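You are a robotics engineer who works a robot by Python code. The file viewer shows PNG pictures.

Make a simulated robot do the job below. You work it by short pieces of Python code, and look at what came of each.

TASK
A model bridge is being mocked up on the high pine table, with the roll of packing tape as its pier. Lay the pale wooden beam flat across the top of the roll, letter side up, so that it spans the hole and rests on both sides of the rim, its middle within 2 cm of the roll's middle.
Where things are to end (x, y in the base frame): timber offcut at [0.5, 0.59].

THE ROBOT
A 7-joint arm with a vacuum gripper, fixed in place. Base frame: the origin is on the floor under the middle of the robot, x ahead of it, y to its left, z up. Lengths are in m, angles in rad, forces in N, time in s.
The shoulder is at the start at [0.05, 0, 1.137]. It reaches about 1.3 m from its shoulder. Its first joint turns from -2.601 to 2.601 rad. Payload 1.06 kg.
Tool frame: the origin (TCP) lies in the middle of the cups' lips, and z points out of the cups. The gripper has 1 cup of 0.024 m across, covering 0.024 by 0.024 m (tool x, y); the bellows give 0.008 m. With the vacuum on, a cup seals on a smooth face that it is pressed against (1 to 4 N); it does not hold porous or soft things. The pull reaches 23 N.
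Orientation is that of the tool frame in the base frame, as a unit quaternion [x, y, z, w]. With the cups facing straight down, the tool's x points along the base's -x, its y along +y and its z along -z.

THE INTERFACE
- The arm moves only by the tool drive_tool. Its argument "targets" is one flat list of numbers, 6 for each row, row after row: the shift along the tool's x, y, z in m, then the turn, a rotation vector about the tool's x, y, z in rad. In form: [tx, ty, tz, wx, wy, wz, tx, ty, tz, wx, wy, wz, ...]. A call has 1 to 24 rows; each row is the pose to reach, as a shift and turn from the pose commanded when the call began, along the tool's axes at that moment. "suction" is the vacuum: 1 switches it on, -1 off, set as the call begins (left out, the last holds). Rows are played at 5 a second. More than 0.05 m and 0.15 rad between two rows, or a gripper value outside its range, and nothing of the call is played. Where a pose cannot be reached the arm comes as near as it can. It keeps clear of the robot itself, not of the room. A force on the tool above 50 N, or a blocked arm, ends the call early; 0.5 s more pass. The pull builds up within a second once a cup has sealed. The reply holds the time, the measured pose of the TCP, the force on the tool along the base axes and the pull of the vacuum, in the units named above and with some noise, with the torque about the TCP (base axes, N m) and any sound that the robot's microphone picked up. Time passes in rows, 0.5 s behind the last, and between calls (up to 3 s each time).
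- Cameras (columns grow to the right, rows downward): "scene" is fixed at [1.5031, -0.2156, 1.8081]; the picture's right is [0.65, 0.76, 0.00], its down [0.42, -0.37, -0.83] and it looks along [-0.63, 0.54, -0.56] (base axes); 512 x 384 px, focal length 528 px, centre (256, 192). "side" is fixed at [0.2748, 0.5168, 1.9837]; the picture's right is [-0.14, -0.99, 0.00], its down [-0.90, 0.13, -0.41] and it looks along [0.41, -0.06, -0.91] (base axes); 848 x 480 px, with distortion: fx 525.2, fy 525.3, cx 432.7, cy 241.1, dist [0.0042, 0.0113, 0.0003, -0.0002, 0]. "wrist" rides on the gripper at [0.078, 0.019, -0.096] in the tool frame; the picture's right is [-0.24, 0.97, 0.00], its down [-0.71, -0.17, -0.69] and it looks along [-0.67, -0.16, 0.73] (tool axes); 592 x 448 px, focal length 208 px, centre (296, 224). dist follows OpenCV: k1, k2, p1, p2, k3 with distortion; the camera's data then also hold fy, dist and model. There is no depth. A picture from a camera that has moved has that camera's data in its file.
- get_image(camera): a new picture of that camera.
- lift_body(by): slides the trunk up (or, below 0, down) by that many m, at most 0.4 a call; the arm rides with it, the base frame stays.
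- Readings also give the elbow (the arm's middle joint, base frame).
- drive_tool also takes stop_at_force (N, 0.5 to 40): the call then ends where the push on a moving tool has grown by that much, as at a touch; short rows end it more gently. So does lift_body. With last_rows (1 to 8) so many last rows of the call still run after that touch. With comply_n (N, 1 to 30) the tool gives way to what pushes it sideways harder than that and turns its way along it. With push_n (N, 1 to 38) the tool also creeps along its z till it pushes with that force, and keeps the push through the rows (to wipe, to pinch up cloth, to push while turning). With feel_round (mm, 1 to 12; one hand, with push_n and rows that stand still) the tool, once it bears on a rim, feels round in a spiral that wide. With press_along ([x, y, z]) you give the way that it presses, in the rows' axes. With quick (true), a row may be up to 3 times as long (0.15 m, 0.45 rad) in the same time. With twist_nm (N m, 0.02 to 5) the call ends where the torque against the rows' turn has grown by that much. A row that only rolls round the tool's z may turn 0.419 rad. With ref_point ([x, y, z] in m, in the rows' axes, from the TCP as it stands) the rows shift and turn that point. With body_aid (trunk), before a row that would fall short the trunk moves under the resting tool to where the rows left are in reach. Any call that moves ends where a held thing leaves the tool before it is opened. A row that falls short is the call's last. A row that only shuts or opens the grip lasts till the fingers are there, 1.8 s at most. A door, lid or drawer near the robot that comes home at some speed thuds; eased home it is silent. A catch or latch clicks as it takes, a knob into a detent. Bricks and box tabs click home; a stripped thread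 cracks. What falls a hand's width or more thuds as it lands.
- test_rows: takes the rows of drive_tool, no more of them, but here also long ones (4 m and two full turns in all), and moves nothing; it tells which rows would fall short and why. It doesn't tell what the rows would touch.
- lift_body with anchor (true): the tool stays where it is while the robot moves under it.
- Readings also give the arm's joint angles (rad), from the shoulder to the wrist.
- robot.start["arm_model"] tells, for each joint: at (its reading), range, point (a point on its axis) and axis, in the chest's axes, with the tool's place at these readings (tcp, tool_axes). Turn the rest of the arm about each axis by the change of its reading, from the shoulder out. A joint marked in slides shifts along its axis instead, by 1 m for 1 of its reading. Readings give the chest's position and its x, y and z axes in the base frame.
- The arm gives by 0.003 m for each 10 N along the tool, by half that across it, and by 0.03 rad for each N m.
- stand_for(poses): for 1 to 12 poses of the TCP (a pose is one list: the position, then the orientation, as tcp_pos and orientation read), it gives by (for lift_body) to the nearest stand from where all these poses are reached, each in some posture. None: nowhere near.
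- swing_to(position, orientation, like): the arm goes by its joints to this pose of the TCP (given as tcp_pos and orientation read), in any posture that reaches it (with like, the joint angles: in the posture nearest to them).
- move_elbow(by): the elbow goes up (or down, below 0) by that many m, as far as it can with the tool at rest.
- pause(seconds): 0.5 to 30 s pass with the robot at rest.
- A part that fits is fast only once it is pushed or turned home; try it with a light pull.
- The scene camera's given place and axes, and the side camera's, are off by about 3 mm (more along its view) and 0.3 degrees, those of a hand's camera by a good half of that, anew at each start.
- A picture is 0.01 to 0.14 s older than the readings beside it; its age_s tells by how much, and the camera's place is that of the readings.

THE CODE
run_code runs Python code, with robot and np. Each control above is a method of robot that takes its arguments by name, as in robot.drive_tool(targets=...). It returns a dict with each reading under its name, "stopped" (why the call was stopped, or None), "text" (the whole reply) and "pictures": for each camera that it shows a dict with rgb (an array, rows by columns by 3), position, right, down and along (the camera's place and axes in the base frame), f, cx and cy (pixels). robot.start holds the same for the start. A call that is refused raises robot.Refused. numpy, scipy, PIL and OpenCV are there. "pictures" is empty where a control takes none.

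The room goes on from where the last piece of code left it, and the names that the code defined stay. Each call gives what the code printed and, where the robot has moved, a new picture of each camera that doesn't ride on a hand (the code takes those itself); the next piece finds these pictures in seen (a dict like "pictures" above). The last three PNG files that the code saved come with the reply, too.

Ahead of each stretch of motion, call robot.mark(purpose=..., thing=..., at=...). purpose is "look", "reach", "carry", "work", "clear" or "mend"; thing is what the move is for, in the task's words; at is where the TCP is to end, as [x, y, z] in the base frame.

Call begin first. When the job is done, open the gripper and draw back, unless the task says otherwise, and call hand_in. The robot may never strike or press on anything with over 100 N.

Request:
begin()

```text
The code runs in /workdir/runs/start0.
time: 0.0
tcp_pos: [0.9376, 0.0641, 1.1803]
orientation: [0.0, 1.0, 0.0, 0.0]
contact_force: [-1.4, 0.1, 0.7]
ft_torque: [-0.01, 0.02, 0.01]
pull: 0.0
joint angles: [-0.073, 1.831, 0.244, 0.197, 0.0, -1.831, 0.073]
elbow: [0.8417, 0.0569, 1.3488]
trunk travel left (down, up): [-0.632, 0.078]
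chest position: [-0.001, 0.0006, 1.1364]
chest axes: [[1.0, 0.0, 0.0], [0.0, 1.0, -0.0001], [0.0, 0.0001, 1.0]]
at 0 s; pictures: scene, side
```

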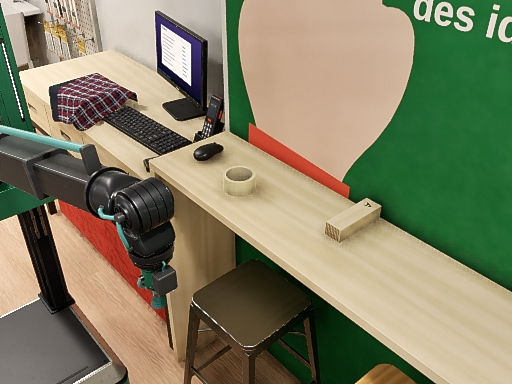

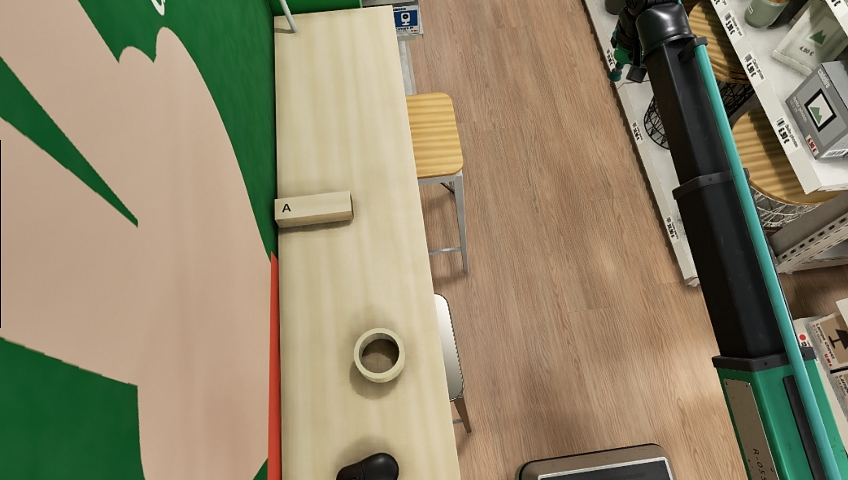

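```python
from PIL import Image
import cv2
s=robot.start
for k,v in s.items():
    if k!='pictures': print(k, v)
for c,p in s['pictures'].items():
    print(c,{k:v for k,v in p.items() if k!='rgb'})
    Image.fromarray(p['rgb']).save(f'{c}0.png')
def crop(rgb,box,scale,name):
    im=Image.fromarray(rgb).crop(box); im=im.resize((im.width*scale,im.height*scale),Image.BICUBIC); im.save(name)
crop(s['pictures']['scene']['rgb'],(200,140,400,260),6,'c1.png')
crop(s['pictures']['side']['rgb'],(260,170,380,250),10,'c2.png')
crop(s['pictures']['side']['rgb'],(330,310,430,410),10,'c3.png')
```

```text
stopped None
text time: 0.0
tcp_pos: [0.9376, 0.0641, 1.1803]
orientation: [0.0, 1.0, 0.0, 0.0]
contact_force: [-1.4, 0.1, 0.7]
ft_torque: [-0.01, 0.02, 0.01]
pull: 0.0
joint angles: [-0.073, 1.831, 0.244, 0.197, 0.0, -1.831, 0.073]
elbow: [0.8417, 0.0569, 1.3488]
trunk travel left (down, up): [-0.632, 0.078]
chest position: [-0.001, 0.0006, 1.1364]
chest axes: [[1.0, 0.0, 0.0], [0.0, 1.0, -0.0001], [0.0, 0.0001, 1.0]]
time 0.0
tcp_pos [0.9376, 0.0641, 1.1803]
orientation [0.0, 1.0, 0.0, 0.0]
contact_force [-1.4, 0.1, 0.7]
ft_torque [-0.01, 0.02, 0.01]
pull 0.0
joint angles [-0.073, 1.831, 0.244, 0.197, 0.0, -1.831, 0.073]
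elbow [0.8417, 0.0569, 1.3488]
trunk travel left (down, up) [-0.632, 0.078]
chest position [-0.001, 0.0006, 1.1364]
chest axes [[1.0, 0.0, 0.0], [0.0, 1.0, -0.0001], [0.0, 0.0001, 1.0]]
arm_model {'at': [-0.07348, 1.83068, 0.24347, 0.1967, 0.0, -1.83085, 0.07348], 'range': [[-2.56563, 2.56563], [0.66323, 2.40855], [0.0, 0.31416], [0.0, 0.31416], [-2.86234, 2.86234], [-2.00713, 2.00713], [-3.00197, 3.00197]], 'point': [[0.05, -0.0001, -0.1299], [0.05, -0.0001, 0.0001], [0.6317, 0.0427, 0.1552], [0.8406, 0.0581, 0.2109], [0.8406, 0.0581, 0.2109], [0.937, 0.0652, 0.2366], [0.937, 0.0652, 0.1716]], 'axis': [[0.0, 0.0001, -1.0], [0.0734, -0.9973, -0.0001], [0.9638, 0.0709, 0.257], [0.9638, 0.0709, 0.257], [0.9638, 0.0709, 0.257], [0.0734, -0.9973, -0.0001], [0.0, 0.0001, -1.0]], 'slides': [False, False, True, True, False, False, False], 'tcp': [0.937, 0.0652, 0.0436], 'tool_axes': [[-1.0, 0.0, 0.0], [0.0, 1.0, 0.0001], [0.0, 0.0001, -1.0]]}
scene {'position': array([ 1.5031, -0.2156,  1.8081]), 'right': array([0.6531, 0.7573, 0.    ]), 'down': array([ 0.4246, -0.3662, -0.828 ]), 'along': array([-0.627 ,  0.5408, -0.5608]), 'f': 527.5, 'cx': 256.0, 'cy': 192.0, 'age_s': 0.028}
wrist {'position': array([0.8601, 0.0838, 1.2765]), 'right': array([ 2.357e-01,  9.718e-01, -8.000e-04]), 'down': array([ 0.7078, -0.1712,  0.6854]), 'along': array([ 0.666 , -0.1621, -0.7282]), 'f': 207.5, 'cx': 296.0, 'cy': 224.0, 'age_s': 0.036}
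side {'position': array([0.2748, 0.5168, 1.9837]), 'right': array([-0.1374, -0.9905,  0.    ]), 'down': array([-0.9038,  0.1254, -0.4092]), 'along': array([ 0.4053, -0.0562, -0.9125]), 'f': 525.2, 'cx': 432.7, 'cy': 241.1, 'fy': 525.3, 'dist': array([ 0.0042,  0.0113,  0.0003, -0.0002,  0.    ]), 'model': 'radial', 'age_s': 0.033}
at 0 s; pictures: c1.png, c2.png, c3.png
```

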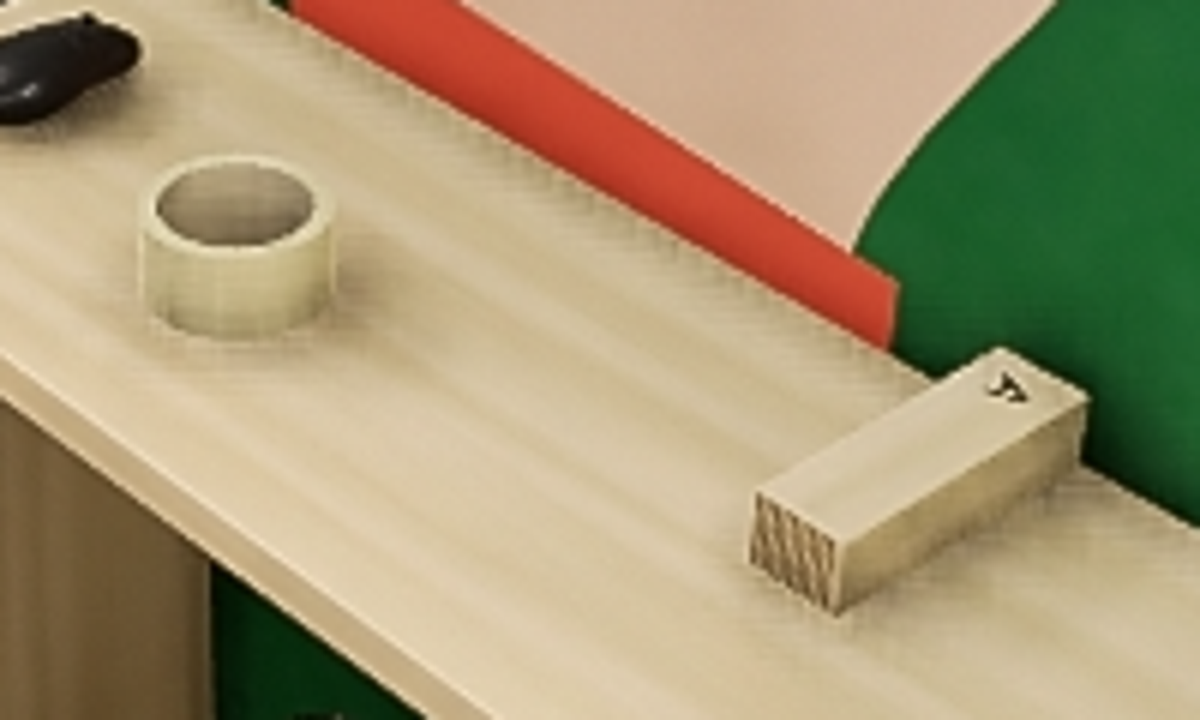

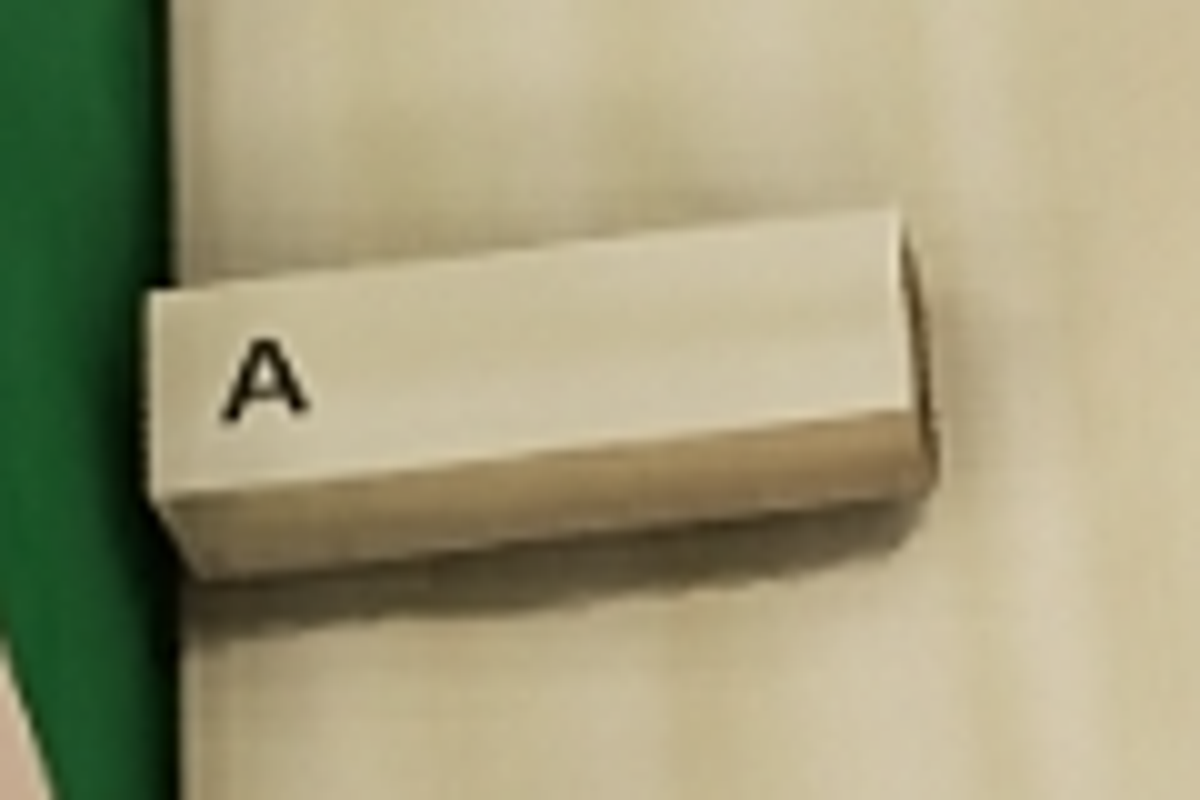

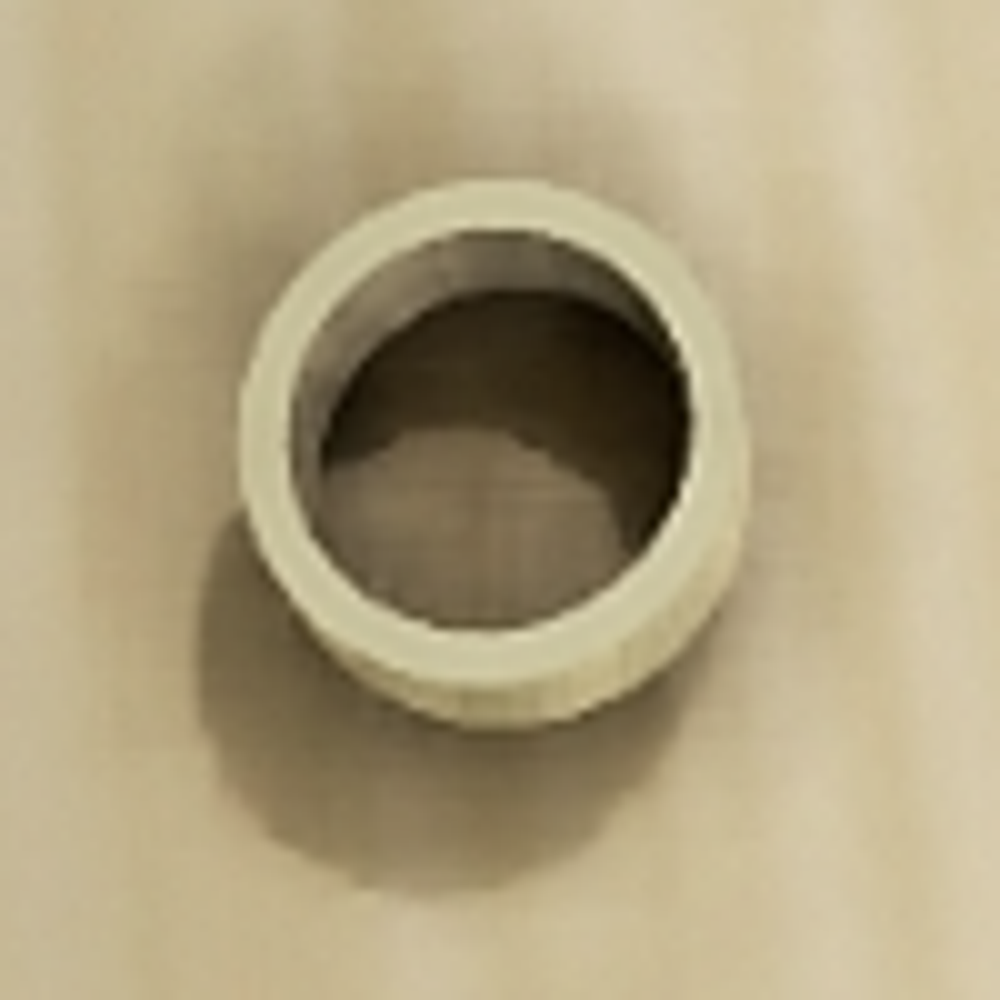

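```python
from scipy.optimize import least_squares
from scipy.spatial.transform import Rotation as Rot
def proj(cam,P):
    P=np.atleast_2d(P)-cam['position']
    x=P@cam['right']/(P@cam['along']); y=P@cam['down']/(P@cam['along'])
    if 'dist' in cam:
        k1,k2,p1,p2,k3=cam['dist']; r2=x*x+y*y; g=1+k1*r2+k2*r2**2+k3*r2**3
        x,y=x*g+2*p1*x*y+p2*(r2+2*x*x), y*g+p1*(r2+2*y*y)+2*p2*x*y
    return np.c_[cam['cx']+cam['f']*x, cam['cy']+cam.get('fy',cam['f'])*y]
def ray(cam,uv):
    x=(uv[0]-cam['cx'])/cam['f']; y=(uv[1]-cam['cy'])/cam.get('fy',cam['f'])
    if 'dist' in cam:
        x,y=cv2.undistortPoints(np.array([[[x,y]]],float),np.eye(3),cam['dist'])[0,0]
    d=cam['along']+x*cam['right']+y*cam['down']; return d/np.linalg.norm(d)
def onz(cam,uv,z):
    d=ray(cam,uv); return cam['position']+d*(z-cam['position'][2])/d[2]
def tri(obs):
    r=least_squares(lambda P:np.concatenate([proj(c,P)[0]-uv for c,uv in obs]),[.7,.6,1.0]); return r.x, r.fun
sc=s['pictures']['scene']; sd=s['pictures']['side']
A=lambda u,v:np.array([200+u/6,140+v/6]); B=lambda u,v:np.array([260+u/10,170+v/10]); C=lambda u,v:np.array([330+u/10,310+v/10])
pairs={'top near -x':(A(757,492),B(912,408)),'top near +x':(A(840,545),B(898,207)),'top far +x':(A(1090,398),B(147,292)),'top far -x':(A(1000,347),B(152,500)),'bot near -x':(A(748,560),B(935,490)),'roll top':(A(236,203),C(490,430)),'A':(A(1008,390),B(265,385))}
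for k,(a,b) in pairs.items():
    P,r=tri([(sc,a),(sd,b)]); print(k,P.round(4),r.round(2))
Image.fromarray(s['pictures']['wrist']['rgb']).save('w0.png')
crop(sc['rgb'],(0,100,260,340),4,'c1.png')
```

```text
top near -x [0.8096 0.6178 0.9913] [-0.19  0.08 -0.15 -0.09]
top near +x [0.8579 0.6167 0.9925] [ 0.02 -0.01  0.01  0.01]
top far +x [0.8597 0.7782 0.9923] [-0.28  0.14 -0.2  -0.14]
top far -x [0.809  0.7778 0.9932] [-0.34  0.17 -0.24 -0.17]
bot near -x [0.8086 0.6179 0.9541] [-0.04  0.01 -0.03 -0.02]
roll top [0.4981 0.5874 1.0006] [-0.11  0.03 -0.07 -0.03]
A [0.8331 0.7536 0.9935] [-0.41  0.2  -0.29 -0.2 ]
at 0 s; pictures: w0.png, c1.png
```

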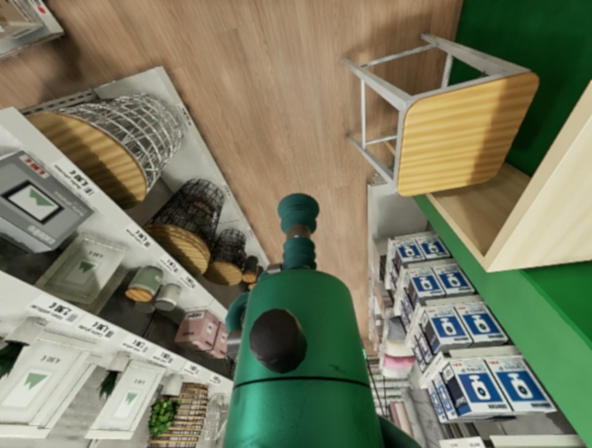

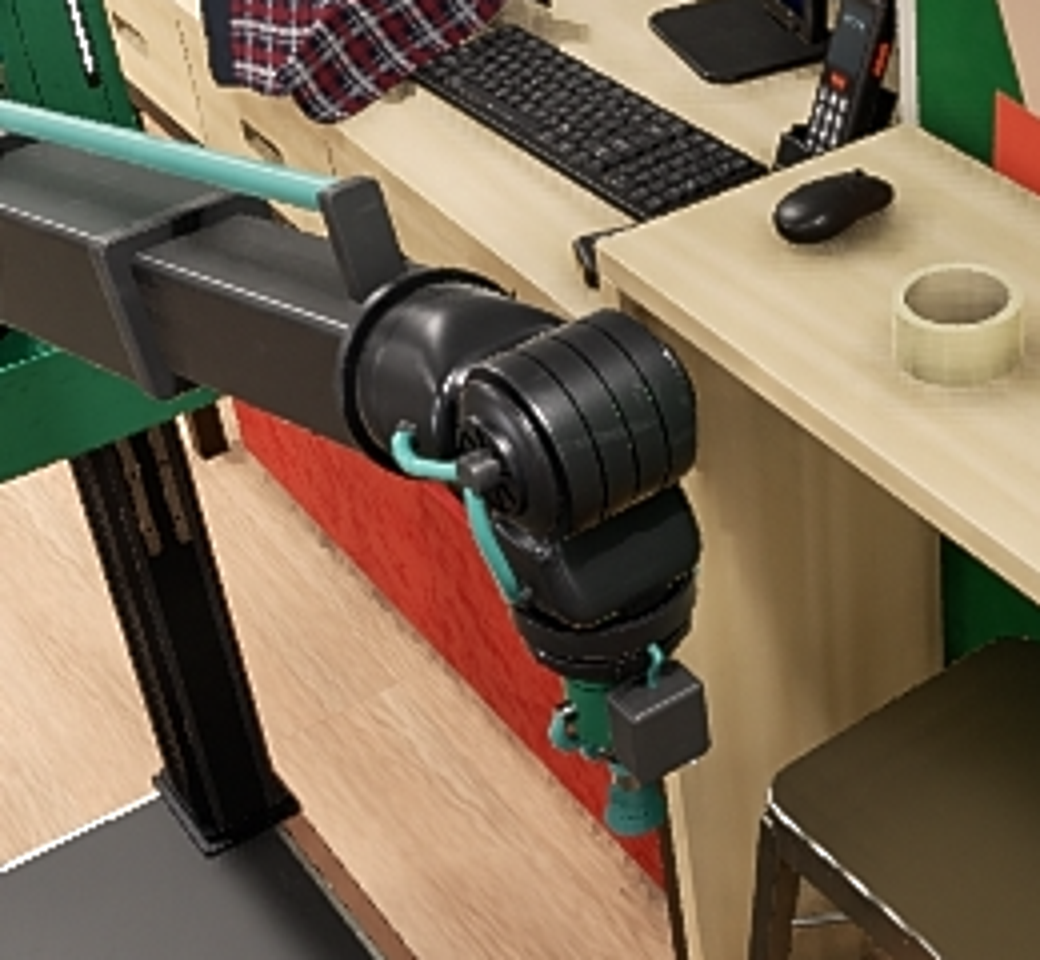

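```python
crop(sd['rgb'],(0,0,330,300),4,'c1.png')
crop(sc['rgb'],(210,0,512,240),4,'c2.png')
crop(sd['rgb'],(590,0,730,120),8,'c3.png')
print(tri([(sc,A(897,281)),(sd,np.array([272.5,253]))]))
for uv in [(275,15),(277,190),(281,470),(393,6),(460,478),(430,260)]:
    print(uv,onz(sd,uv,0.953))
```

```text
(array([0.73748104, 0.78705823, 0.9876119 ]), array([-1.23535442,  0.57950212, -0.81498519, -0.54939291]))
(275, 15) [1.44285386 0.77804954 0.953     ]
(277, 190) [0.90536084 0.78260355 0.953     ]
(281, 470) [0.32400487 0.78495646 0.953     ]
(393, 6) [1.43299285 0.46379102 0.953     ]
(460, 478) [0.26659519 0.46869184 0.953     ]
(430, 260) [0.68997073 0.46500311 0.953     ]
at 0 s; pictures: c1.png, c2.png, c3.png
```

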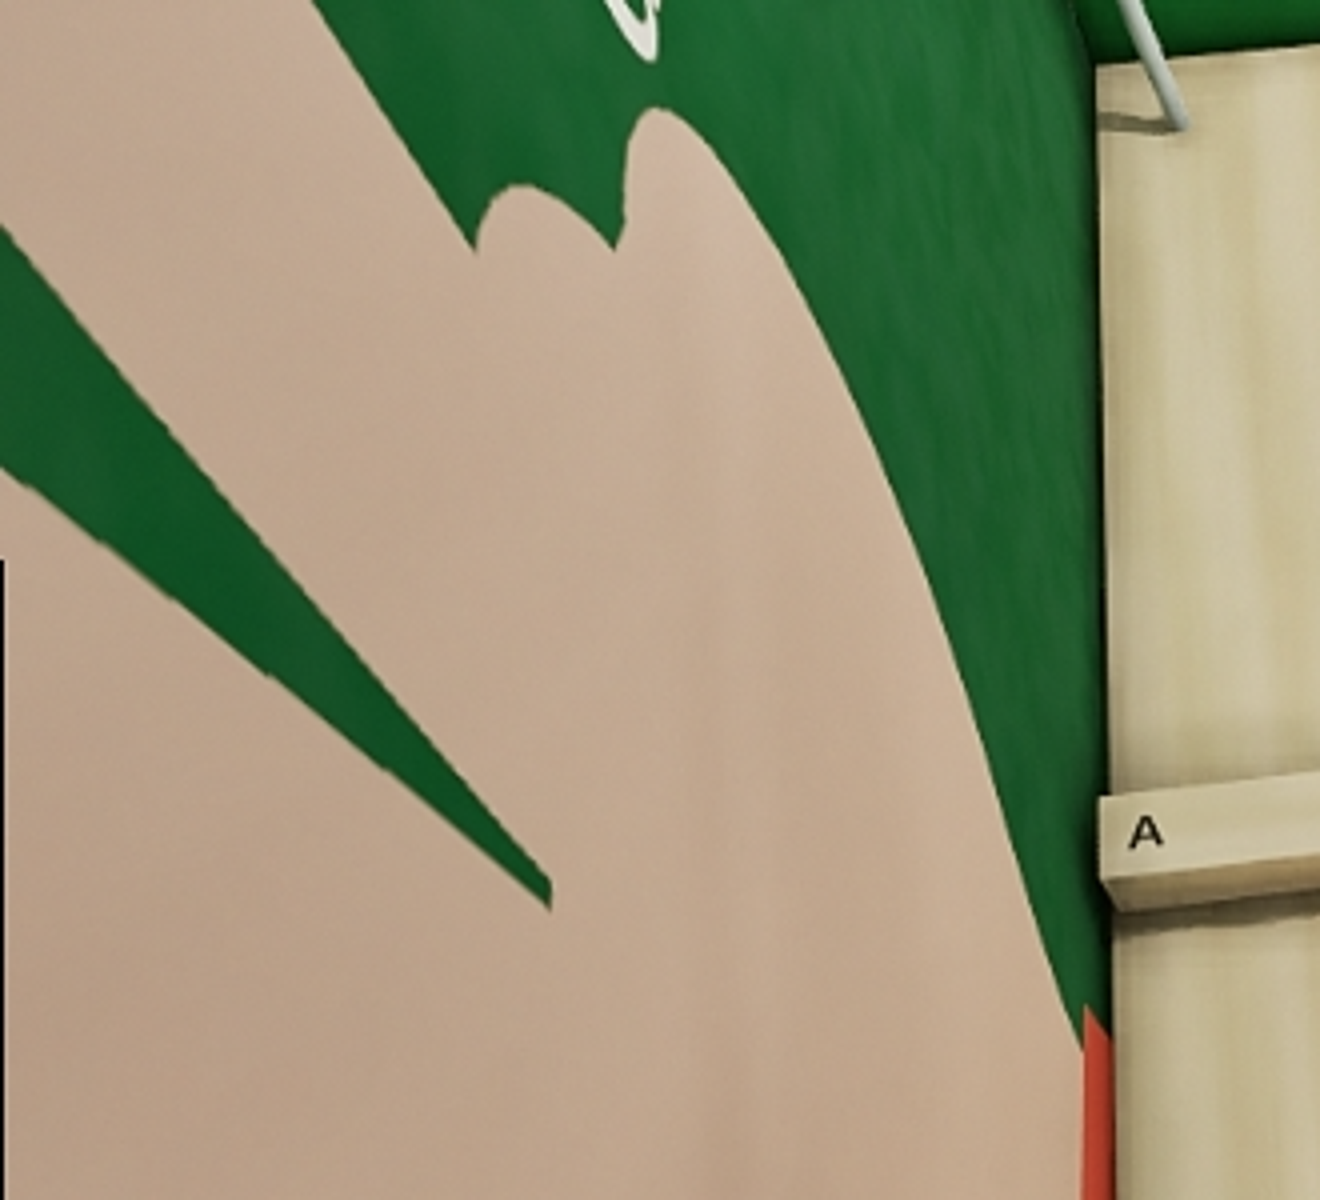

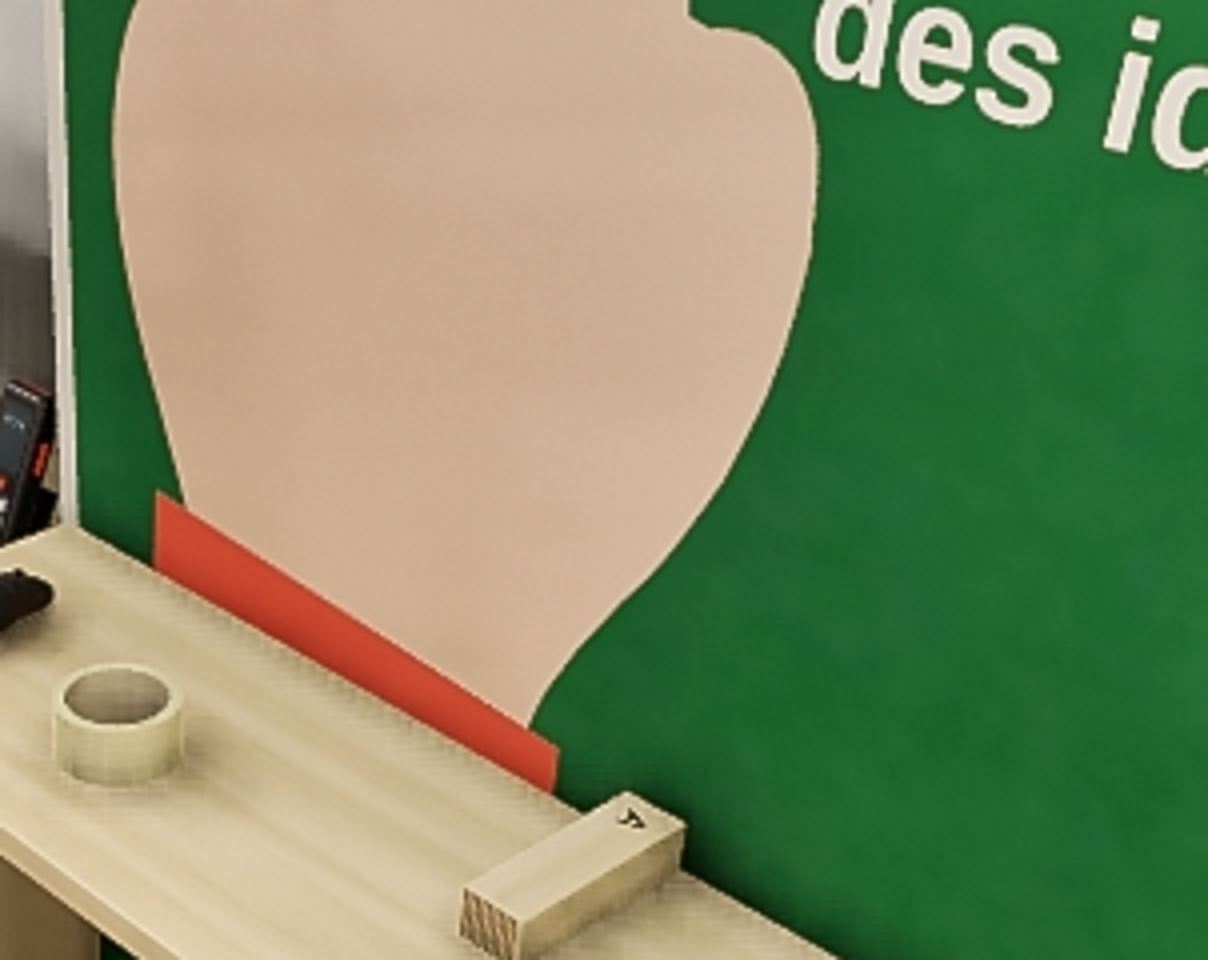

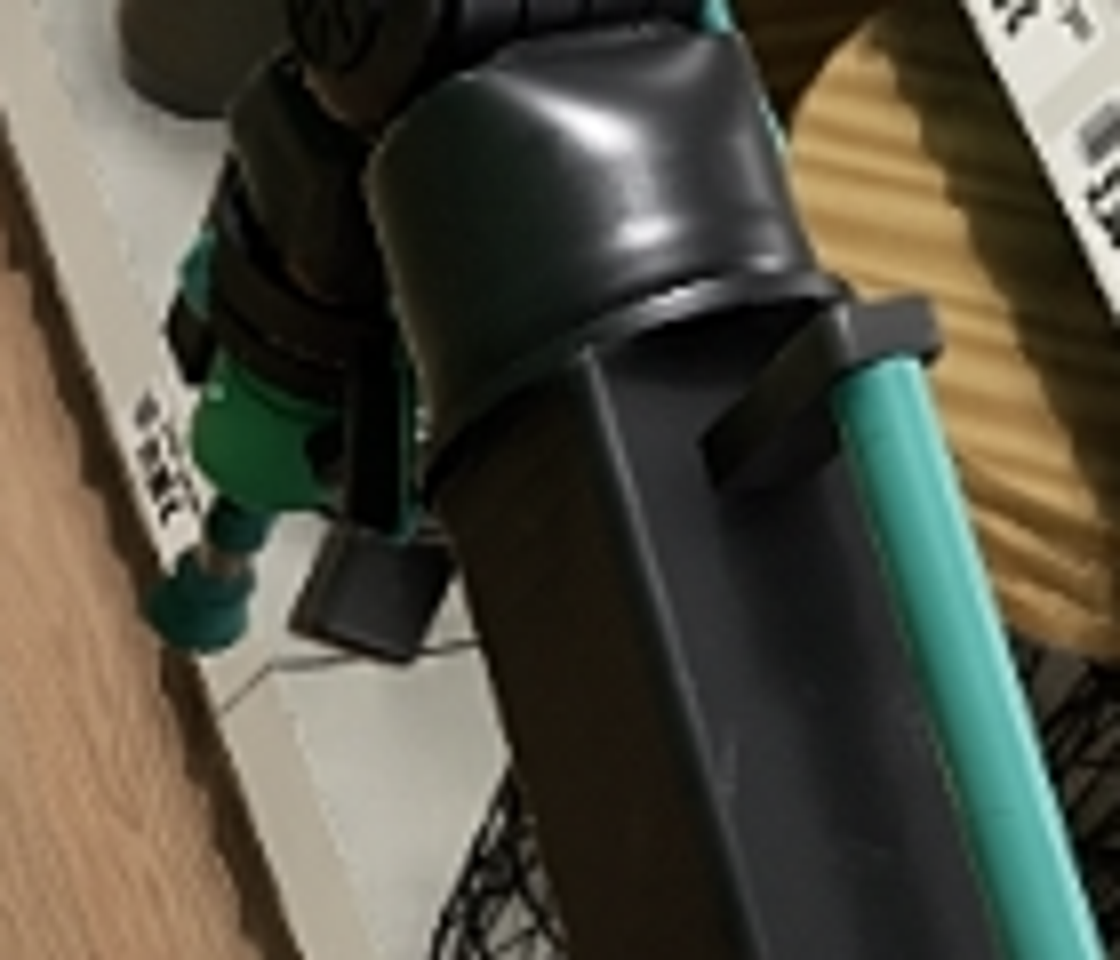

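```python
print(tri([(sc,np.array([210+712/4,28/4])),(sd,np.array([615/4,252/4]))]))
from PIL import ImageDraw
def circ(c,ax,r,n=60):
    ax=np.array(ax,float); ax/=np.linalg.norm(ax); u=np.cross(ax,[.3,.2,.9]); u/=np.linalg.norm(u); v=np.cross(ax,u)
    t=np.linspace(0,2*np.pi,n); return np.array(c)+r*(np.outer(np.cos(t),u)+np.outer(np.sin(t),v))
def overlay(cam,box,scale,lines,name):
    im=Image.fromarray(cam['rgb']).crop(box); im=im.resize((im.width*scale,im.height*scale),Image.BICUBIC); d=ImageDraw.Draw(im)
    for L,col in lines:
        uv=(proj(cam,L)-box[:2])*scale; d.line([tuple(p) for p in uv],fill=col,width=1)
    im.save(name)
W=np.array([0.9376,0.0645,1.373]); ax=np.array([0.0734,-0.9973,0])
L=[(circ(W+0.04*ax,ax,0.04),'red'),(circ(W-0.04*ax,ax,0.04),'red'),(circ(W-[0,0,.065],[0,0,1],0.04),'yellow'),(circ(W-[0,0,.193],[0,0,1],0.012),'yellow'),(circ([0.8417, 0.0569, 1.3488],[0.9638, 0.0709, 0.257],0.045),'cyan')]
overlay(sc,(60,140,220,330),6,L,'c1.png'); overlay(sd,(590,0,730,120),8,L,'c2.png')
q=[0,1,0,0]
print(robot.stand_for(poses=[[0.834,0.698,0.99]+q,[0.834,0.68,1.08]+q,[0.498,0.587,1.04]+q,[0.498,0.587,1.15]+q]))
```

```text
(array([0.78003111, 0.79155629, 1.48621766]), array([-1.98396469,  1.79562259, -0.9240849 , -0.96593918]))
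{'stopped': None, 'text': 'by: None', 'by': None, 'pictures': {}}
at 0 s; pictures: scene, side, c1.png, c2.png
```

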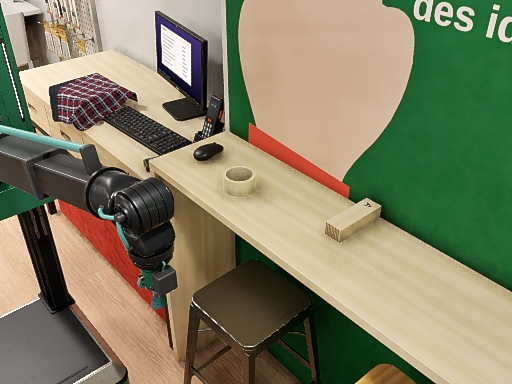

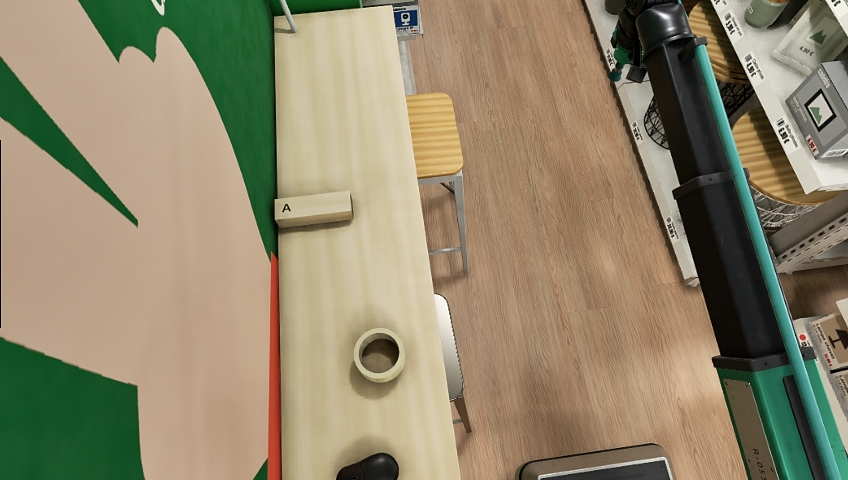

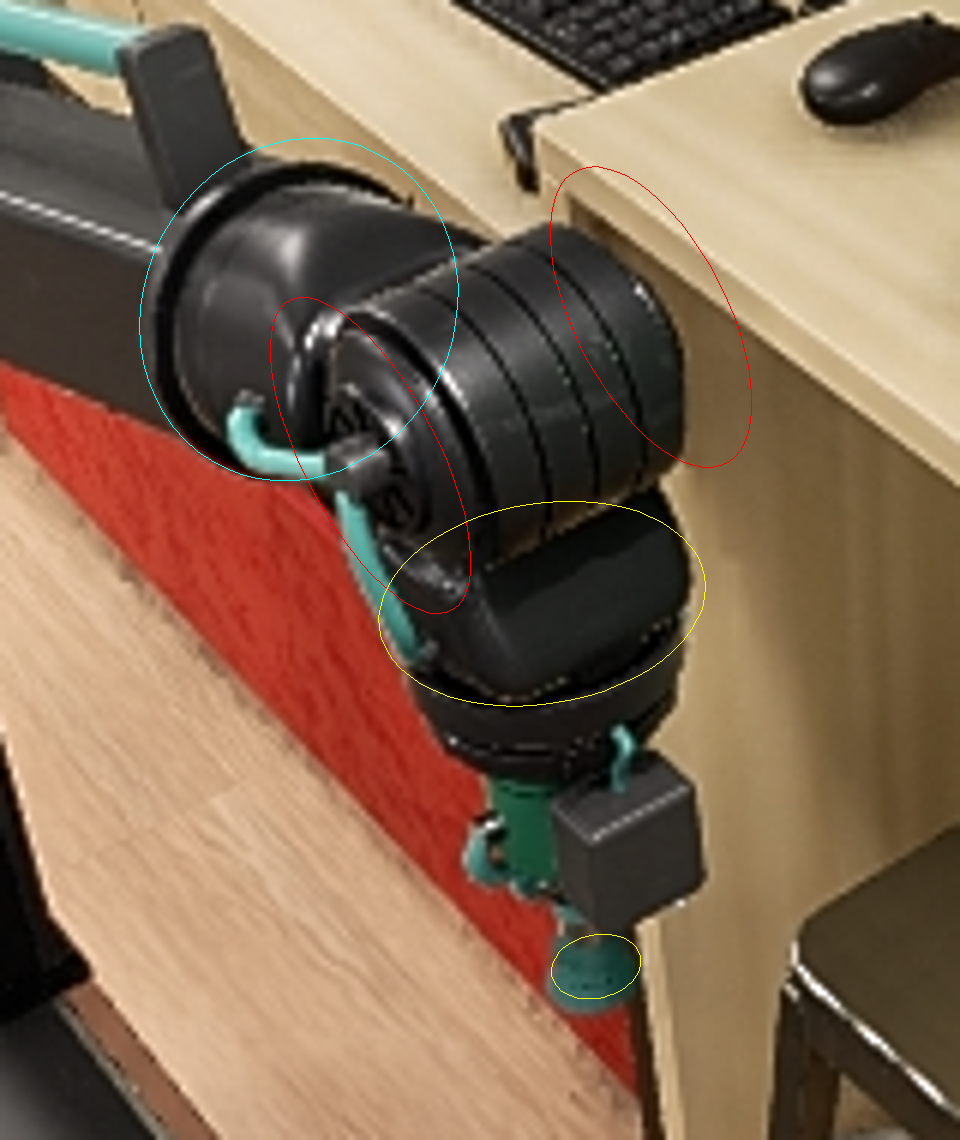

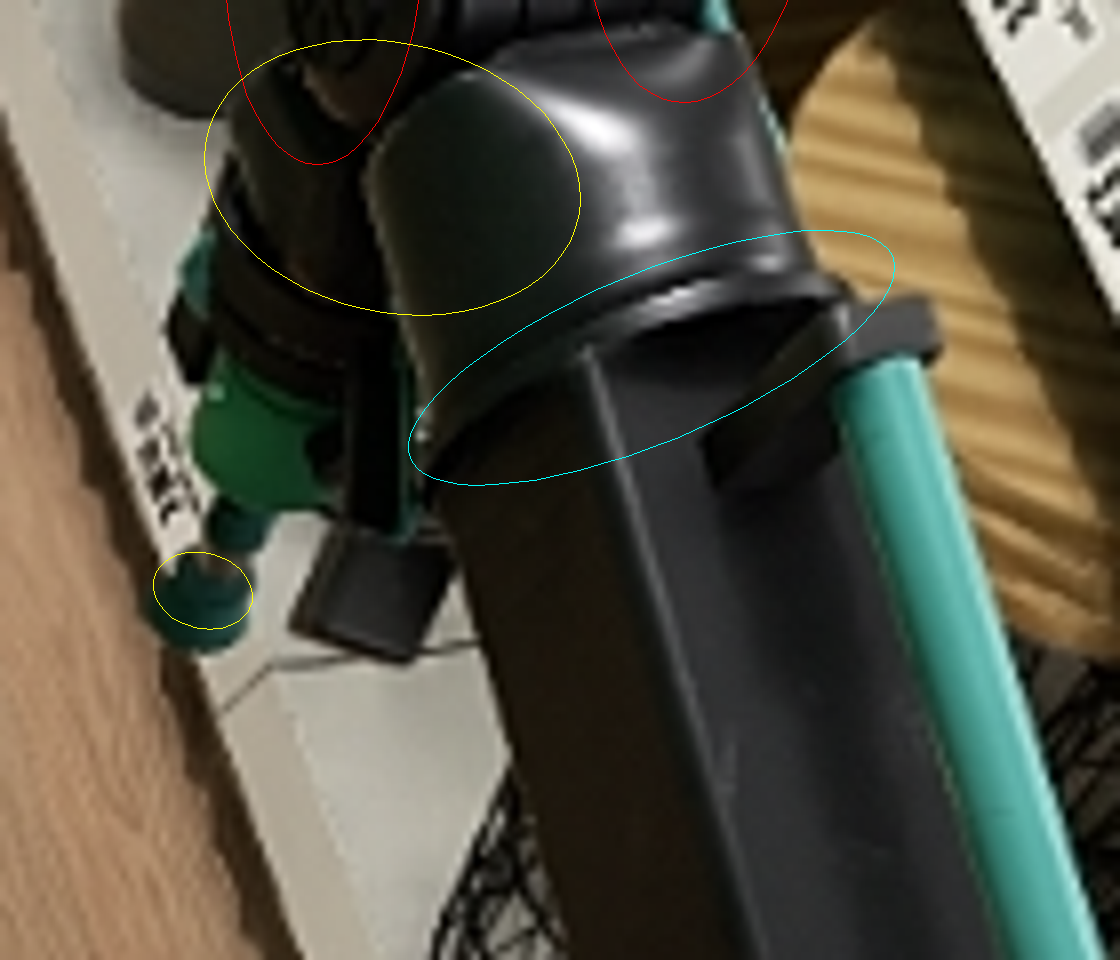

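```python
for p in [[0.834,0.698,0.99],[0.834,0.68,1.08],[0.498,0.587,1.04],[0.498,0.587,1.15],[0.834,0.66,0.99],[0.834,0.64,0.99]]:
    print(p,robot.stand_for(poses=[p+q])['text'])
    d=np.array(p)-s['tcp_pos']
    print('  ',robot.test_rows(targets=[-d[0],d[1],-d[2],0,0,0])['text'])
```

```text
[0.834, 0.698, 0.99] by: None
   every row is in reach
[0.834, 0.68, 1.08] by: None
   every row is in reach
[0.498, 0.587, 1.04] by: 0.0
   every row is in reach
[0.498, 0.587, 1.15] by: 0.0
   every row is in reach
[0.834, 0.66, 0.99] by: 0.0
   every row is in reach
[0.834, 0.64, 0.99] by: 0.0
   every row is in reach
at 0 s; pictures: scene, side
```

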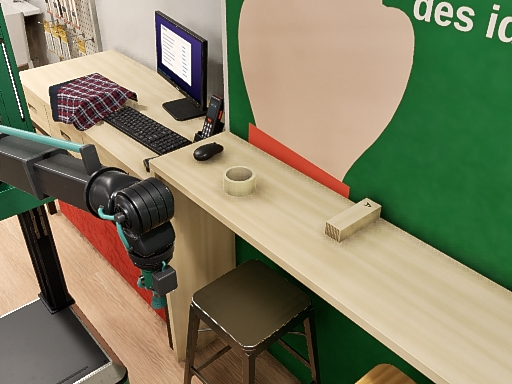

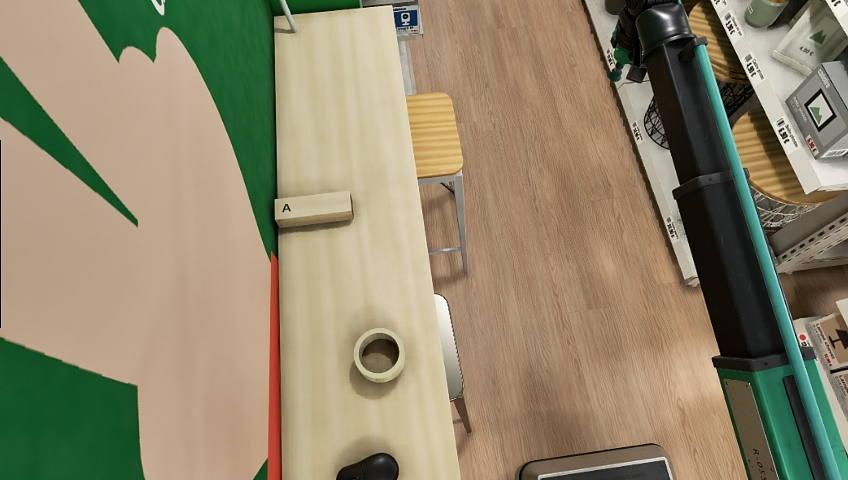

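```python
R0=Rot.from_quat([0,1,0,0])
def rows_from(p0,pts,R=R0):
    out=[]
    for p in pts: out+=list(R.inv().apply(np.array(p)-p0))+[0,0,0]
    return [float(x) for x in out]
def bez(ctrl,n,ramp=0.25):
    ctrl=np.array(ctrl,float); t=np.linspace(0,1,600); P=np.repeat(ctrl[None],600,0)
    while P.shape[1]>1: P=P[:,:-1]*(1-t[:,None,None])+P[:,1:]*t[:,None,None]
    P=P[:,0]; L=np.r_[0,np.cumsum(np.linalg.norm(np.diff(P,axis=0),axis=1))]
    u=(np.arange(n)+.5)/n; v=np.sin(np.minimum(1,np.minimum(u,1-u)/ramp)*np.pi/2); S=np.cumsum(v)/v.sum()*L[-1]
    return np.c_[[np.interp(S,L,P[:,i]) for i in range(3)]].T
p0=np.array(s['tcp_pos']); hover=np.array([0.834,0.696,1.025])
pts=bez([p0,[0.89,0.40,1.17],[0.834,0.696,1.15],hover],19)
print(np.linalg.norm(np.diff(np.r_[[p0],pts],axis=0),axis=1).max()); print(pts.round(3))
rows=rows_from(p0,pts); t=robot.test_rows(targets=rows)['text']; print(t)
if 'every row' in t:
    robot.mark(purpose='reach',thing='pale wooden beam',at=[0.834,0.697,0.993])
    r=robot.drive_tool(targets=rows); print(r['text'])
    w1=robot.get_image(camera='wrist')['pictures']['wrist']; print({k:v for k,v in w1.items() if k!='rgb'})
    crop(w1['rgb'],(0,0,592,448),2,'w1.png')
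```

```text
0.044555801577440754
[[0.937 0.071 1.18 ]
 [0.934 0.092 1.179]
 [0.929 0.125 1.178]
 [0.923 0.165 1.177]
 [0.916 0.209 1.175]
 [0.909 0.253 1.173]
 [0.903 0.297 1.17 ]
 [0.896 0.341 1.167]
 [0.888 0.385 1.163]
 [0.881 0.428 1.158]
 [0.874 0.472 1.152]
 [0.866 0.515 1.144]
 [0.859 0.558 1.134]
 [0.852 0.6   1.121]
 [0.844 0.64  1.103]
 [0.838 0.672 1.08 ]
 [0.835 0.691 1.053]
 [0.834 0.696 1.032]
 [0.834 0.696 1.025]]
every row is in reach
time: 4.3
tcp_pos: [0.8333, 0.6981, 1.0244]
orientation: [0.0, 1.0, 0.0, 0.0]
contact_force: [0.0, -1.1, 0.1]
ft_torque: [0.01, 0.0, -0.01]
pull: 0.1
joint angles: [-0.728, 1.648, 0.305, 0.267, 0.0, -1.648, 0.728]
elbow: [0.7575, 0.6301, 1.2091]
joints allow a turn about the tool's z of: [2.269, -3.665]
trunk travel left (down, up): [-0.632, 0.078]
chest position: [-0.001, 0.0007, 1.1364]
chest axes: [[1.0, 0.0, 0.0], [0.0, 1.0, -0.0002], [0.0, 0.0002, 1.0]]
{'position': array([0.7555, 0.7163, 1.1203]), 'right': array([ 0.2363,  0.9717, -0.    ]), 'down': array([ 0.7074, -0.172 ,  0.6855]), 'along': array([ 0.6661, -0.162 , -0.728 ]), 'f': 207.5, 'cx': 296.0, 'cy': 224.0, 'age_s': 0.04}
at 4 s; pictures: scene, side, w1.png
```

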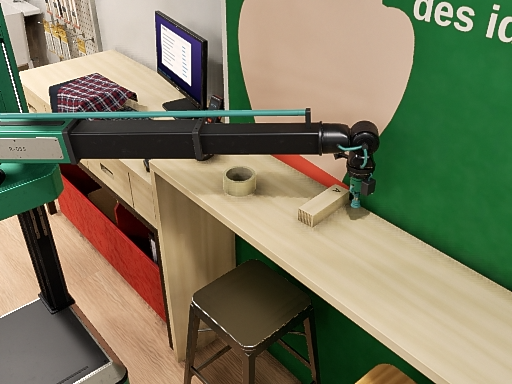

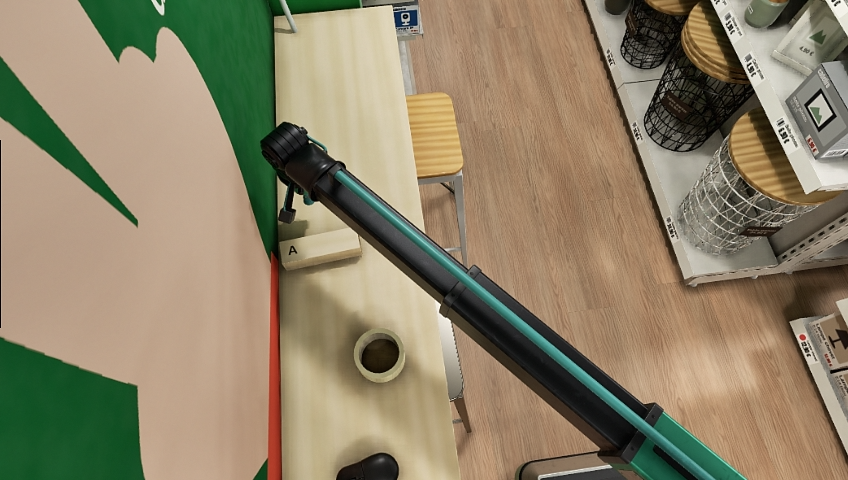

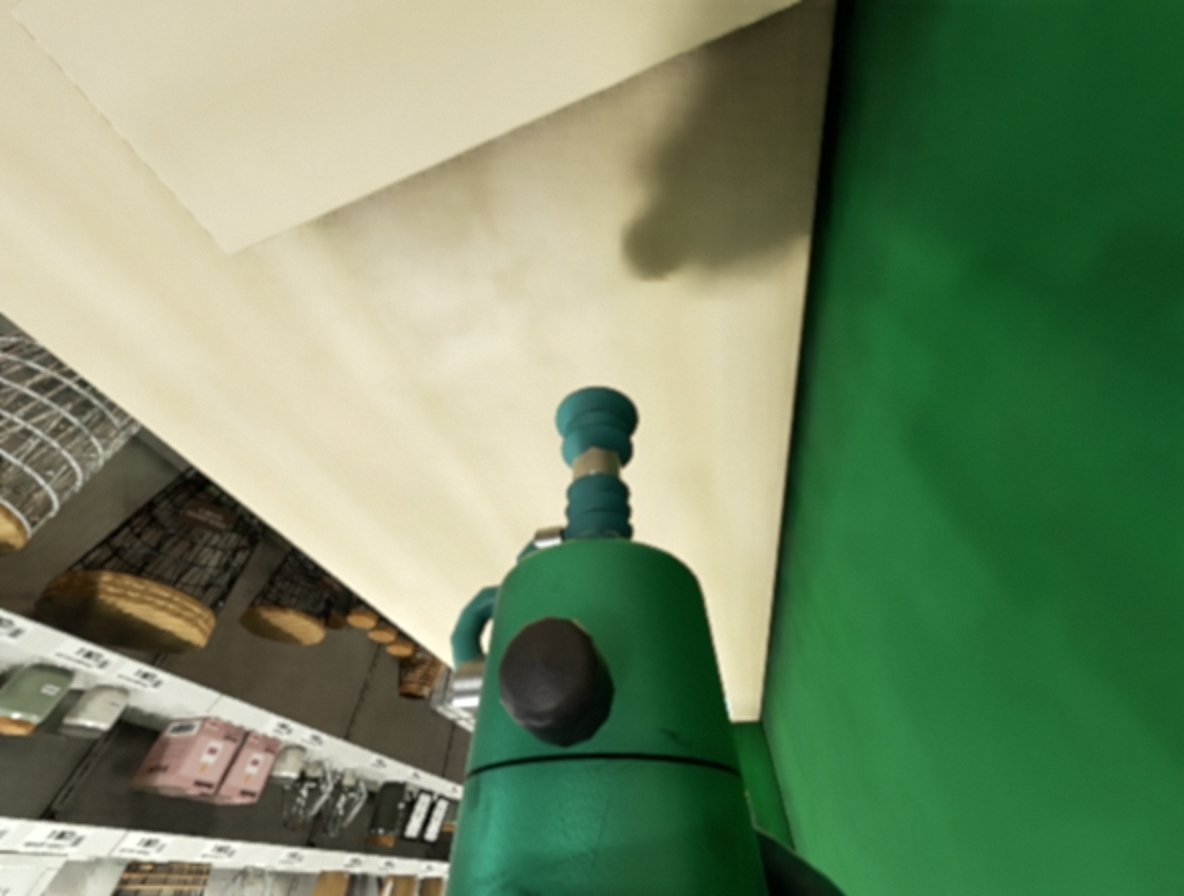

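```python
g=robot.get_image(camera='scene'); print(g['text']); sc1=g['pictures']['scene']
g=robot.get_image(camera='side'); print(g['text']); sd1=g['pictures']['side']
w2=robot.get_image(camera='wrist')['pictures']['wrist']
for a,b,box in [(seen['side'],sd1,(270,220,370,280)),(seen['scene'],sc1,(290,175,360,235)),(w1,w2,(0,0,400,140))]:
    f=lambda c:cv2.cvtColor(c['rgb'][box[1]:box[3],box[0]:box[2]],cv2.COLOR_RGB2GRAY).astype(np.float32)
    print(cv2.phaseCorrelate(f(a),f(b)), np.abs(f(a)-f(b)).mean())
crop(sc1['rgb'],(280,160,400,240),10,'c1.png'); crop(sd1['rgb'],(260,210,380,290),10,'c2.png'); crop(w2['rgb'],(0,0,592,448),2,'w2.png')
print({k:v for k,v in w2.items() if k!='rgb'})
```

```text
taken
taken
((-0.005540544612422593, -0.01568830792319531), 0.9991588999032974) 0.81383336
((-0.01860855762005542, -0.01989504906641315), 1.0028620446169818) 0.75809526
((0.024730107199985696, 0.016214180354211294), 1.012601028813256) 4.2400537
{'position': array([0.7555, 0.7163, 1.1203]), 'right': array([ 0.2363,  0.9717, -0.    ]), 'down': array([ 0.7074, -0.172 ,  0.6855]), 'along': array([ 0.6661, -0.162 , -0.728 ]), 'f': 207.5, 'cx': 296.0, 'cy': 224.0, 'age_s': 0.04}
at 4 s; pictures: c1.png, c2.png, w2.png
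```

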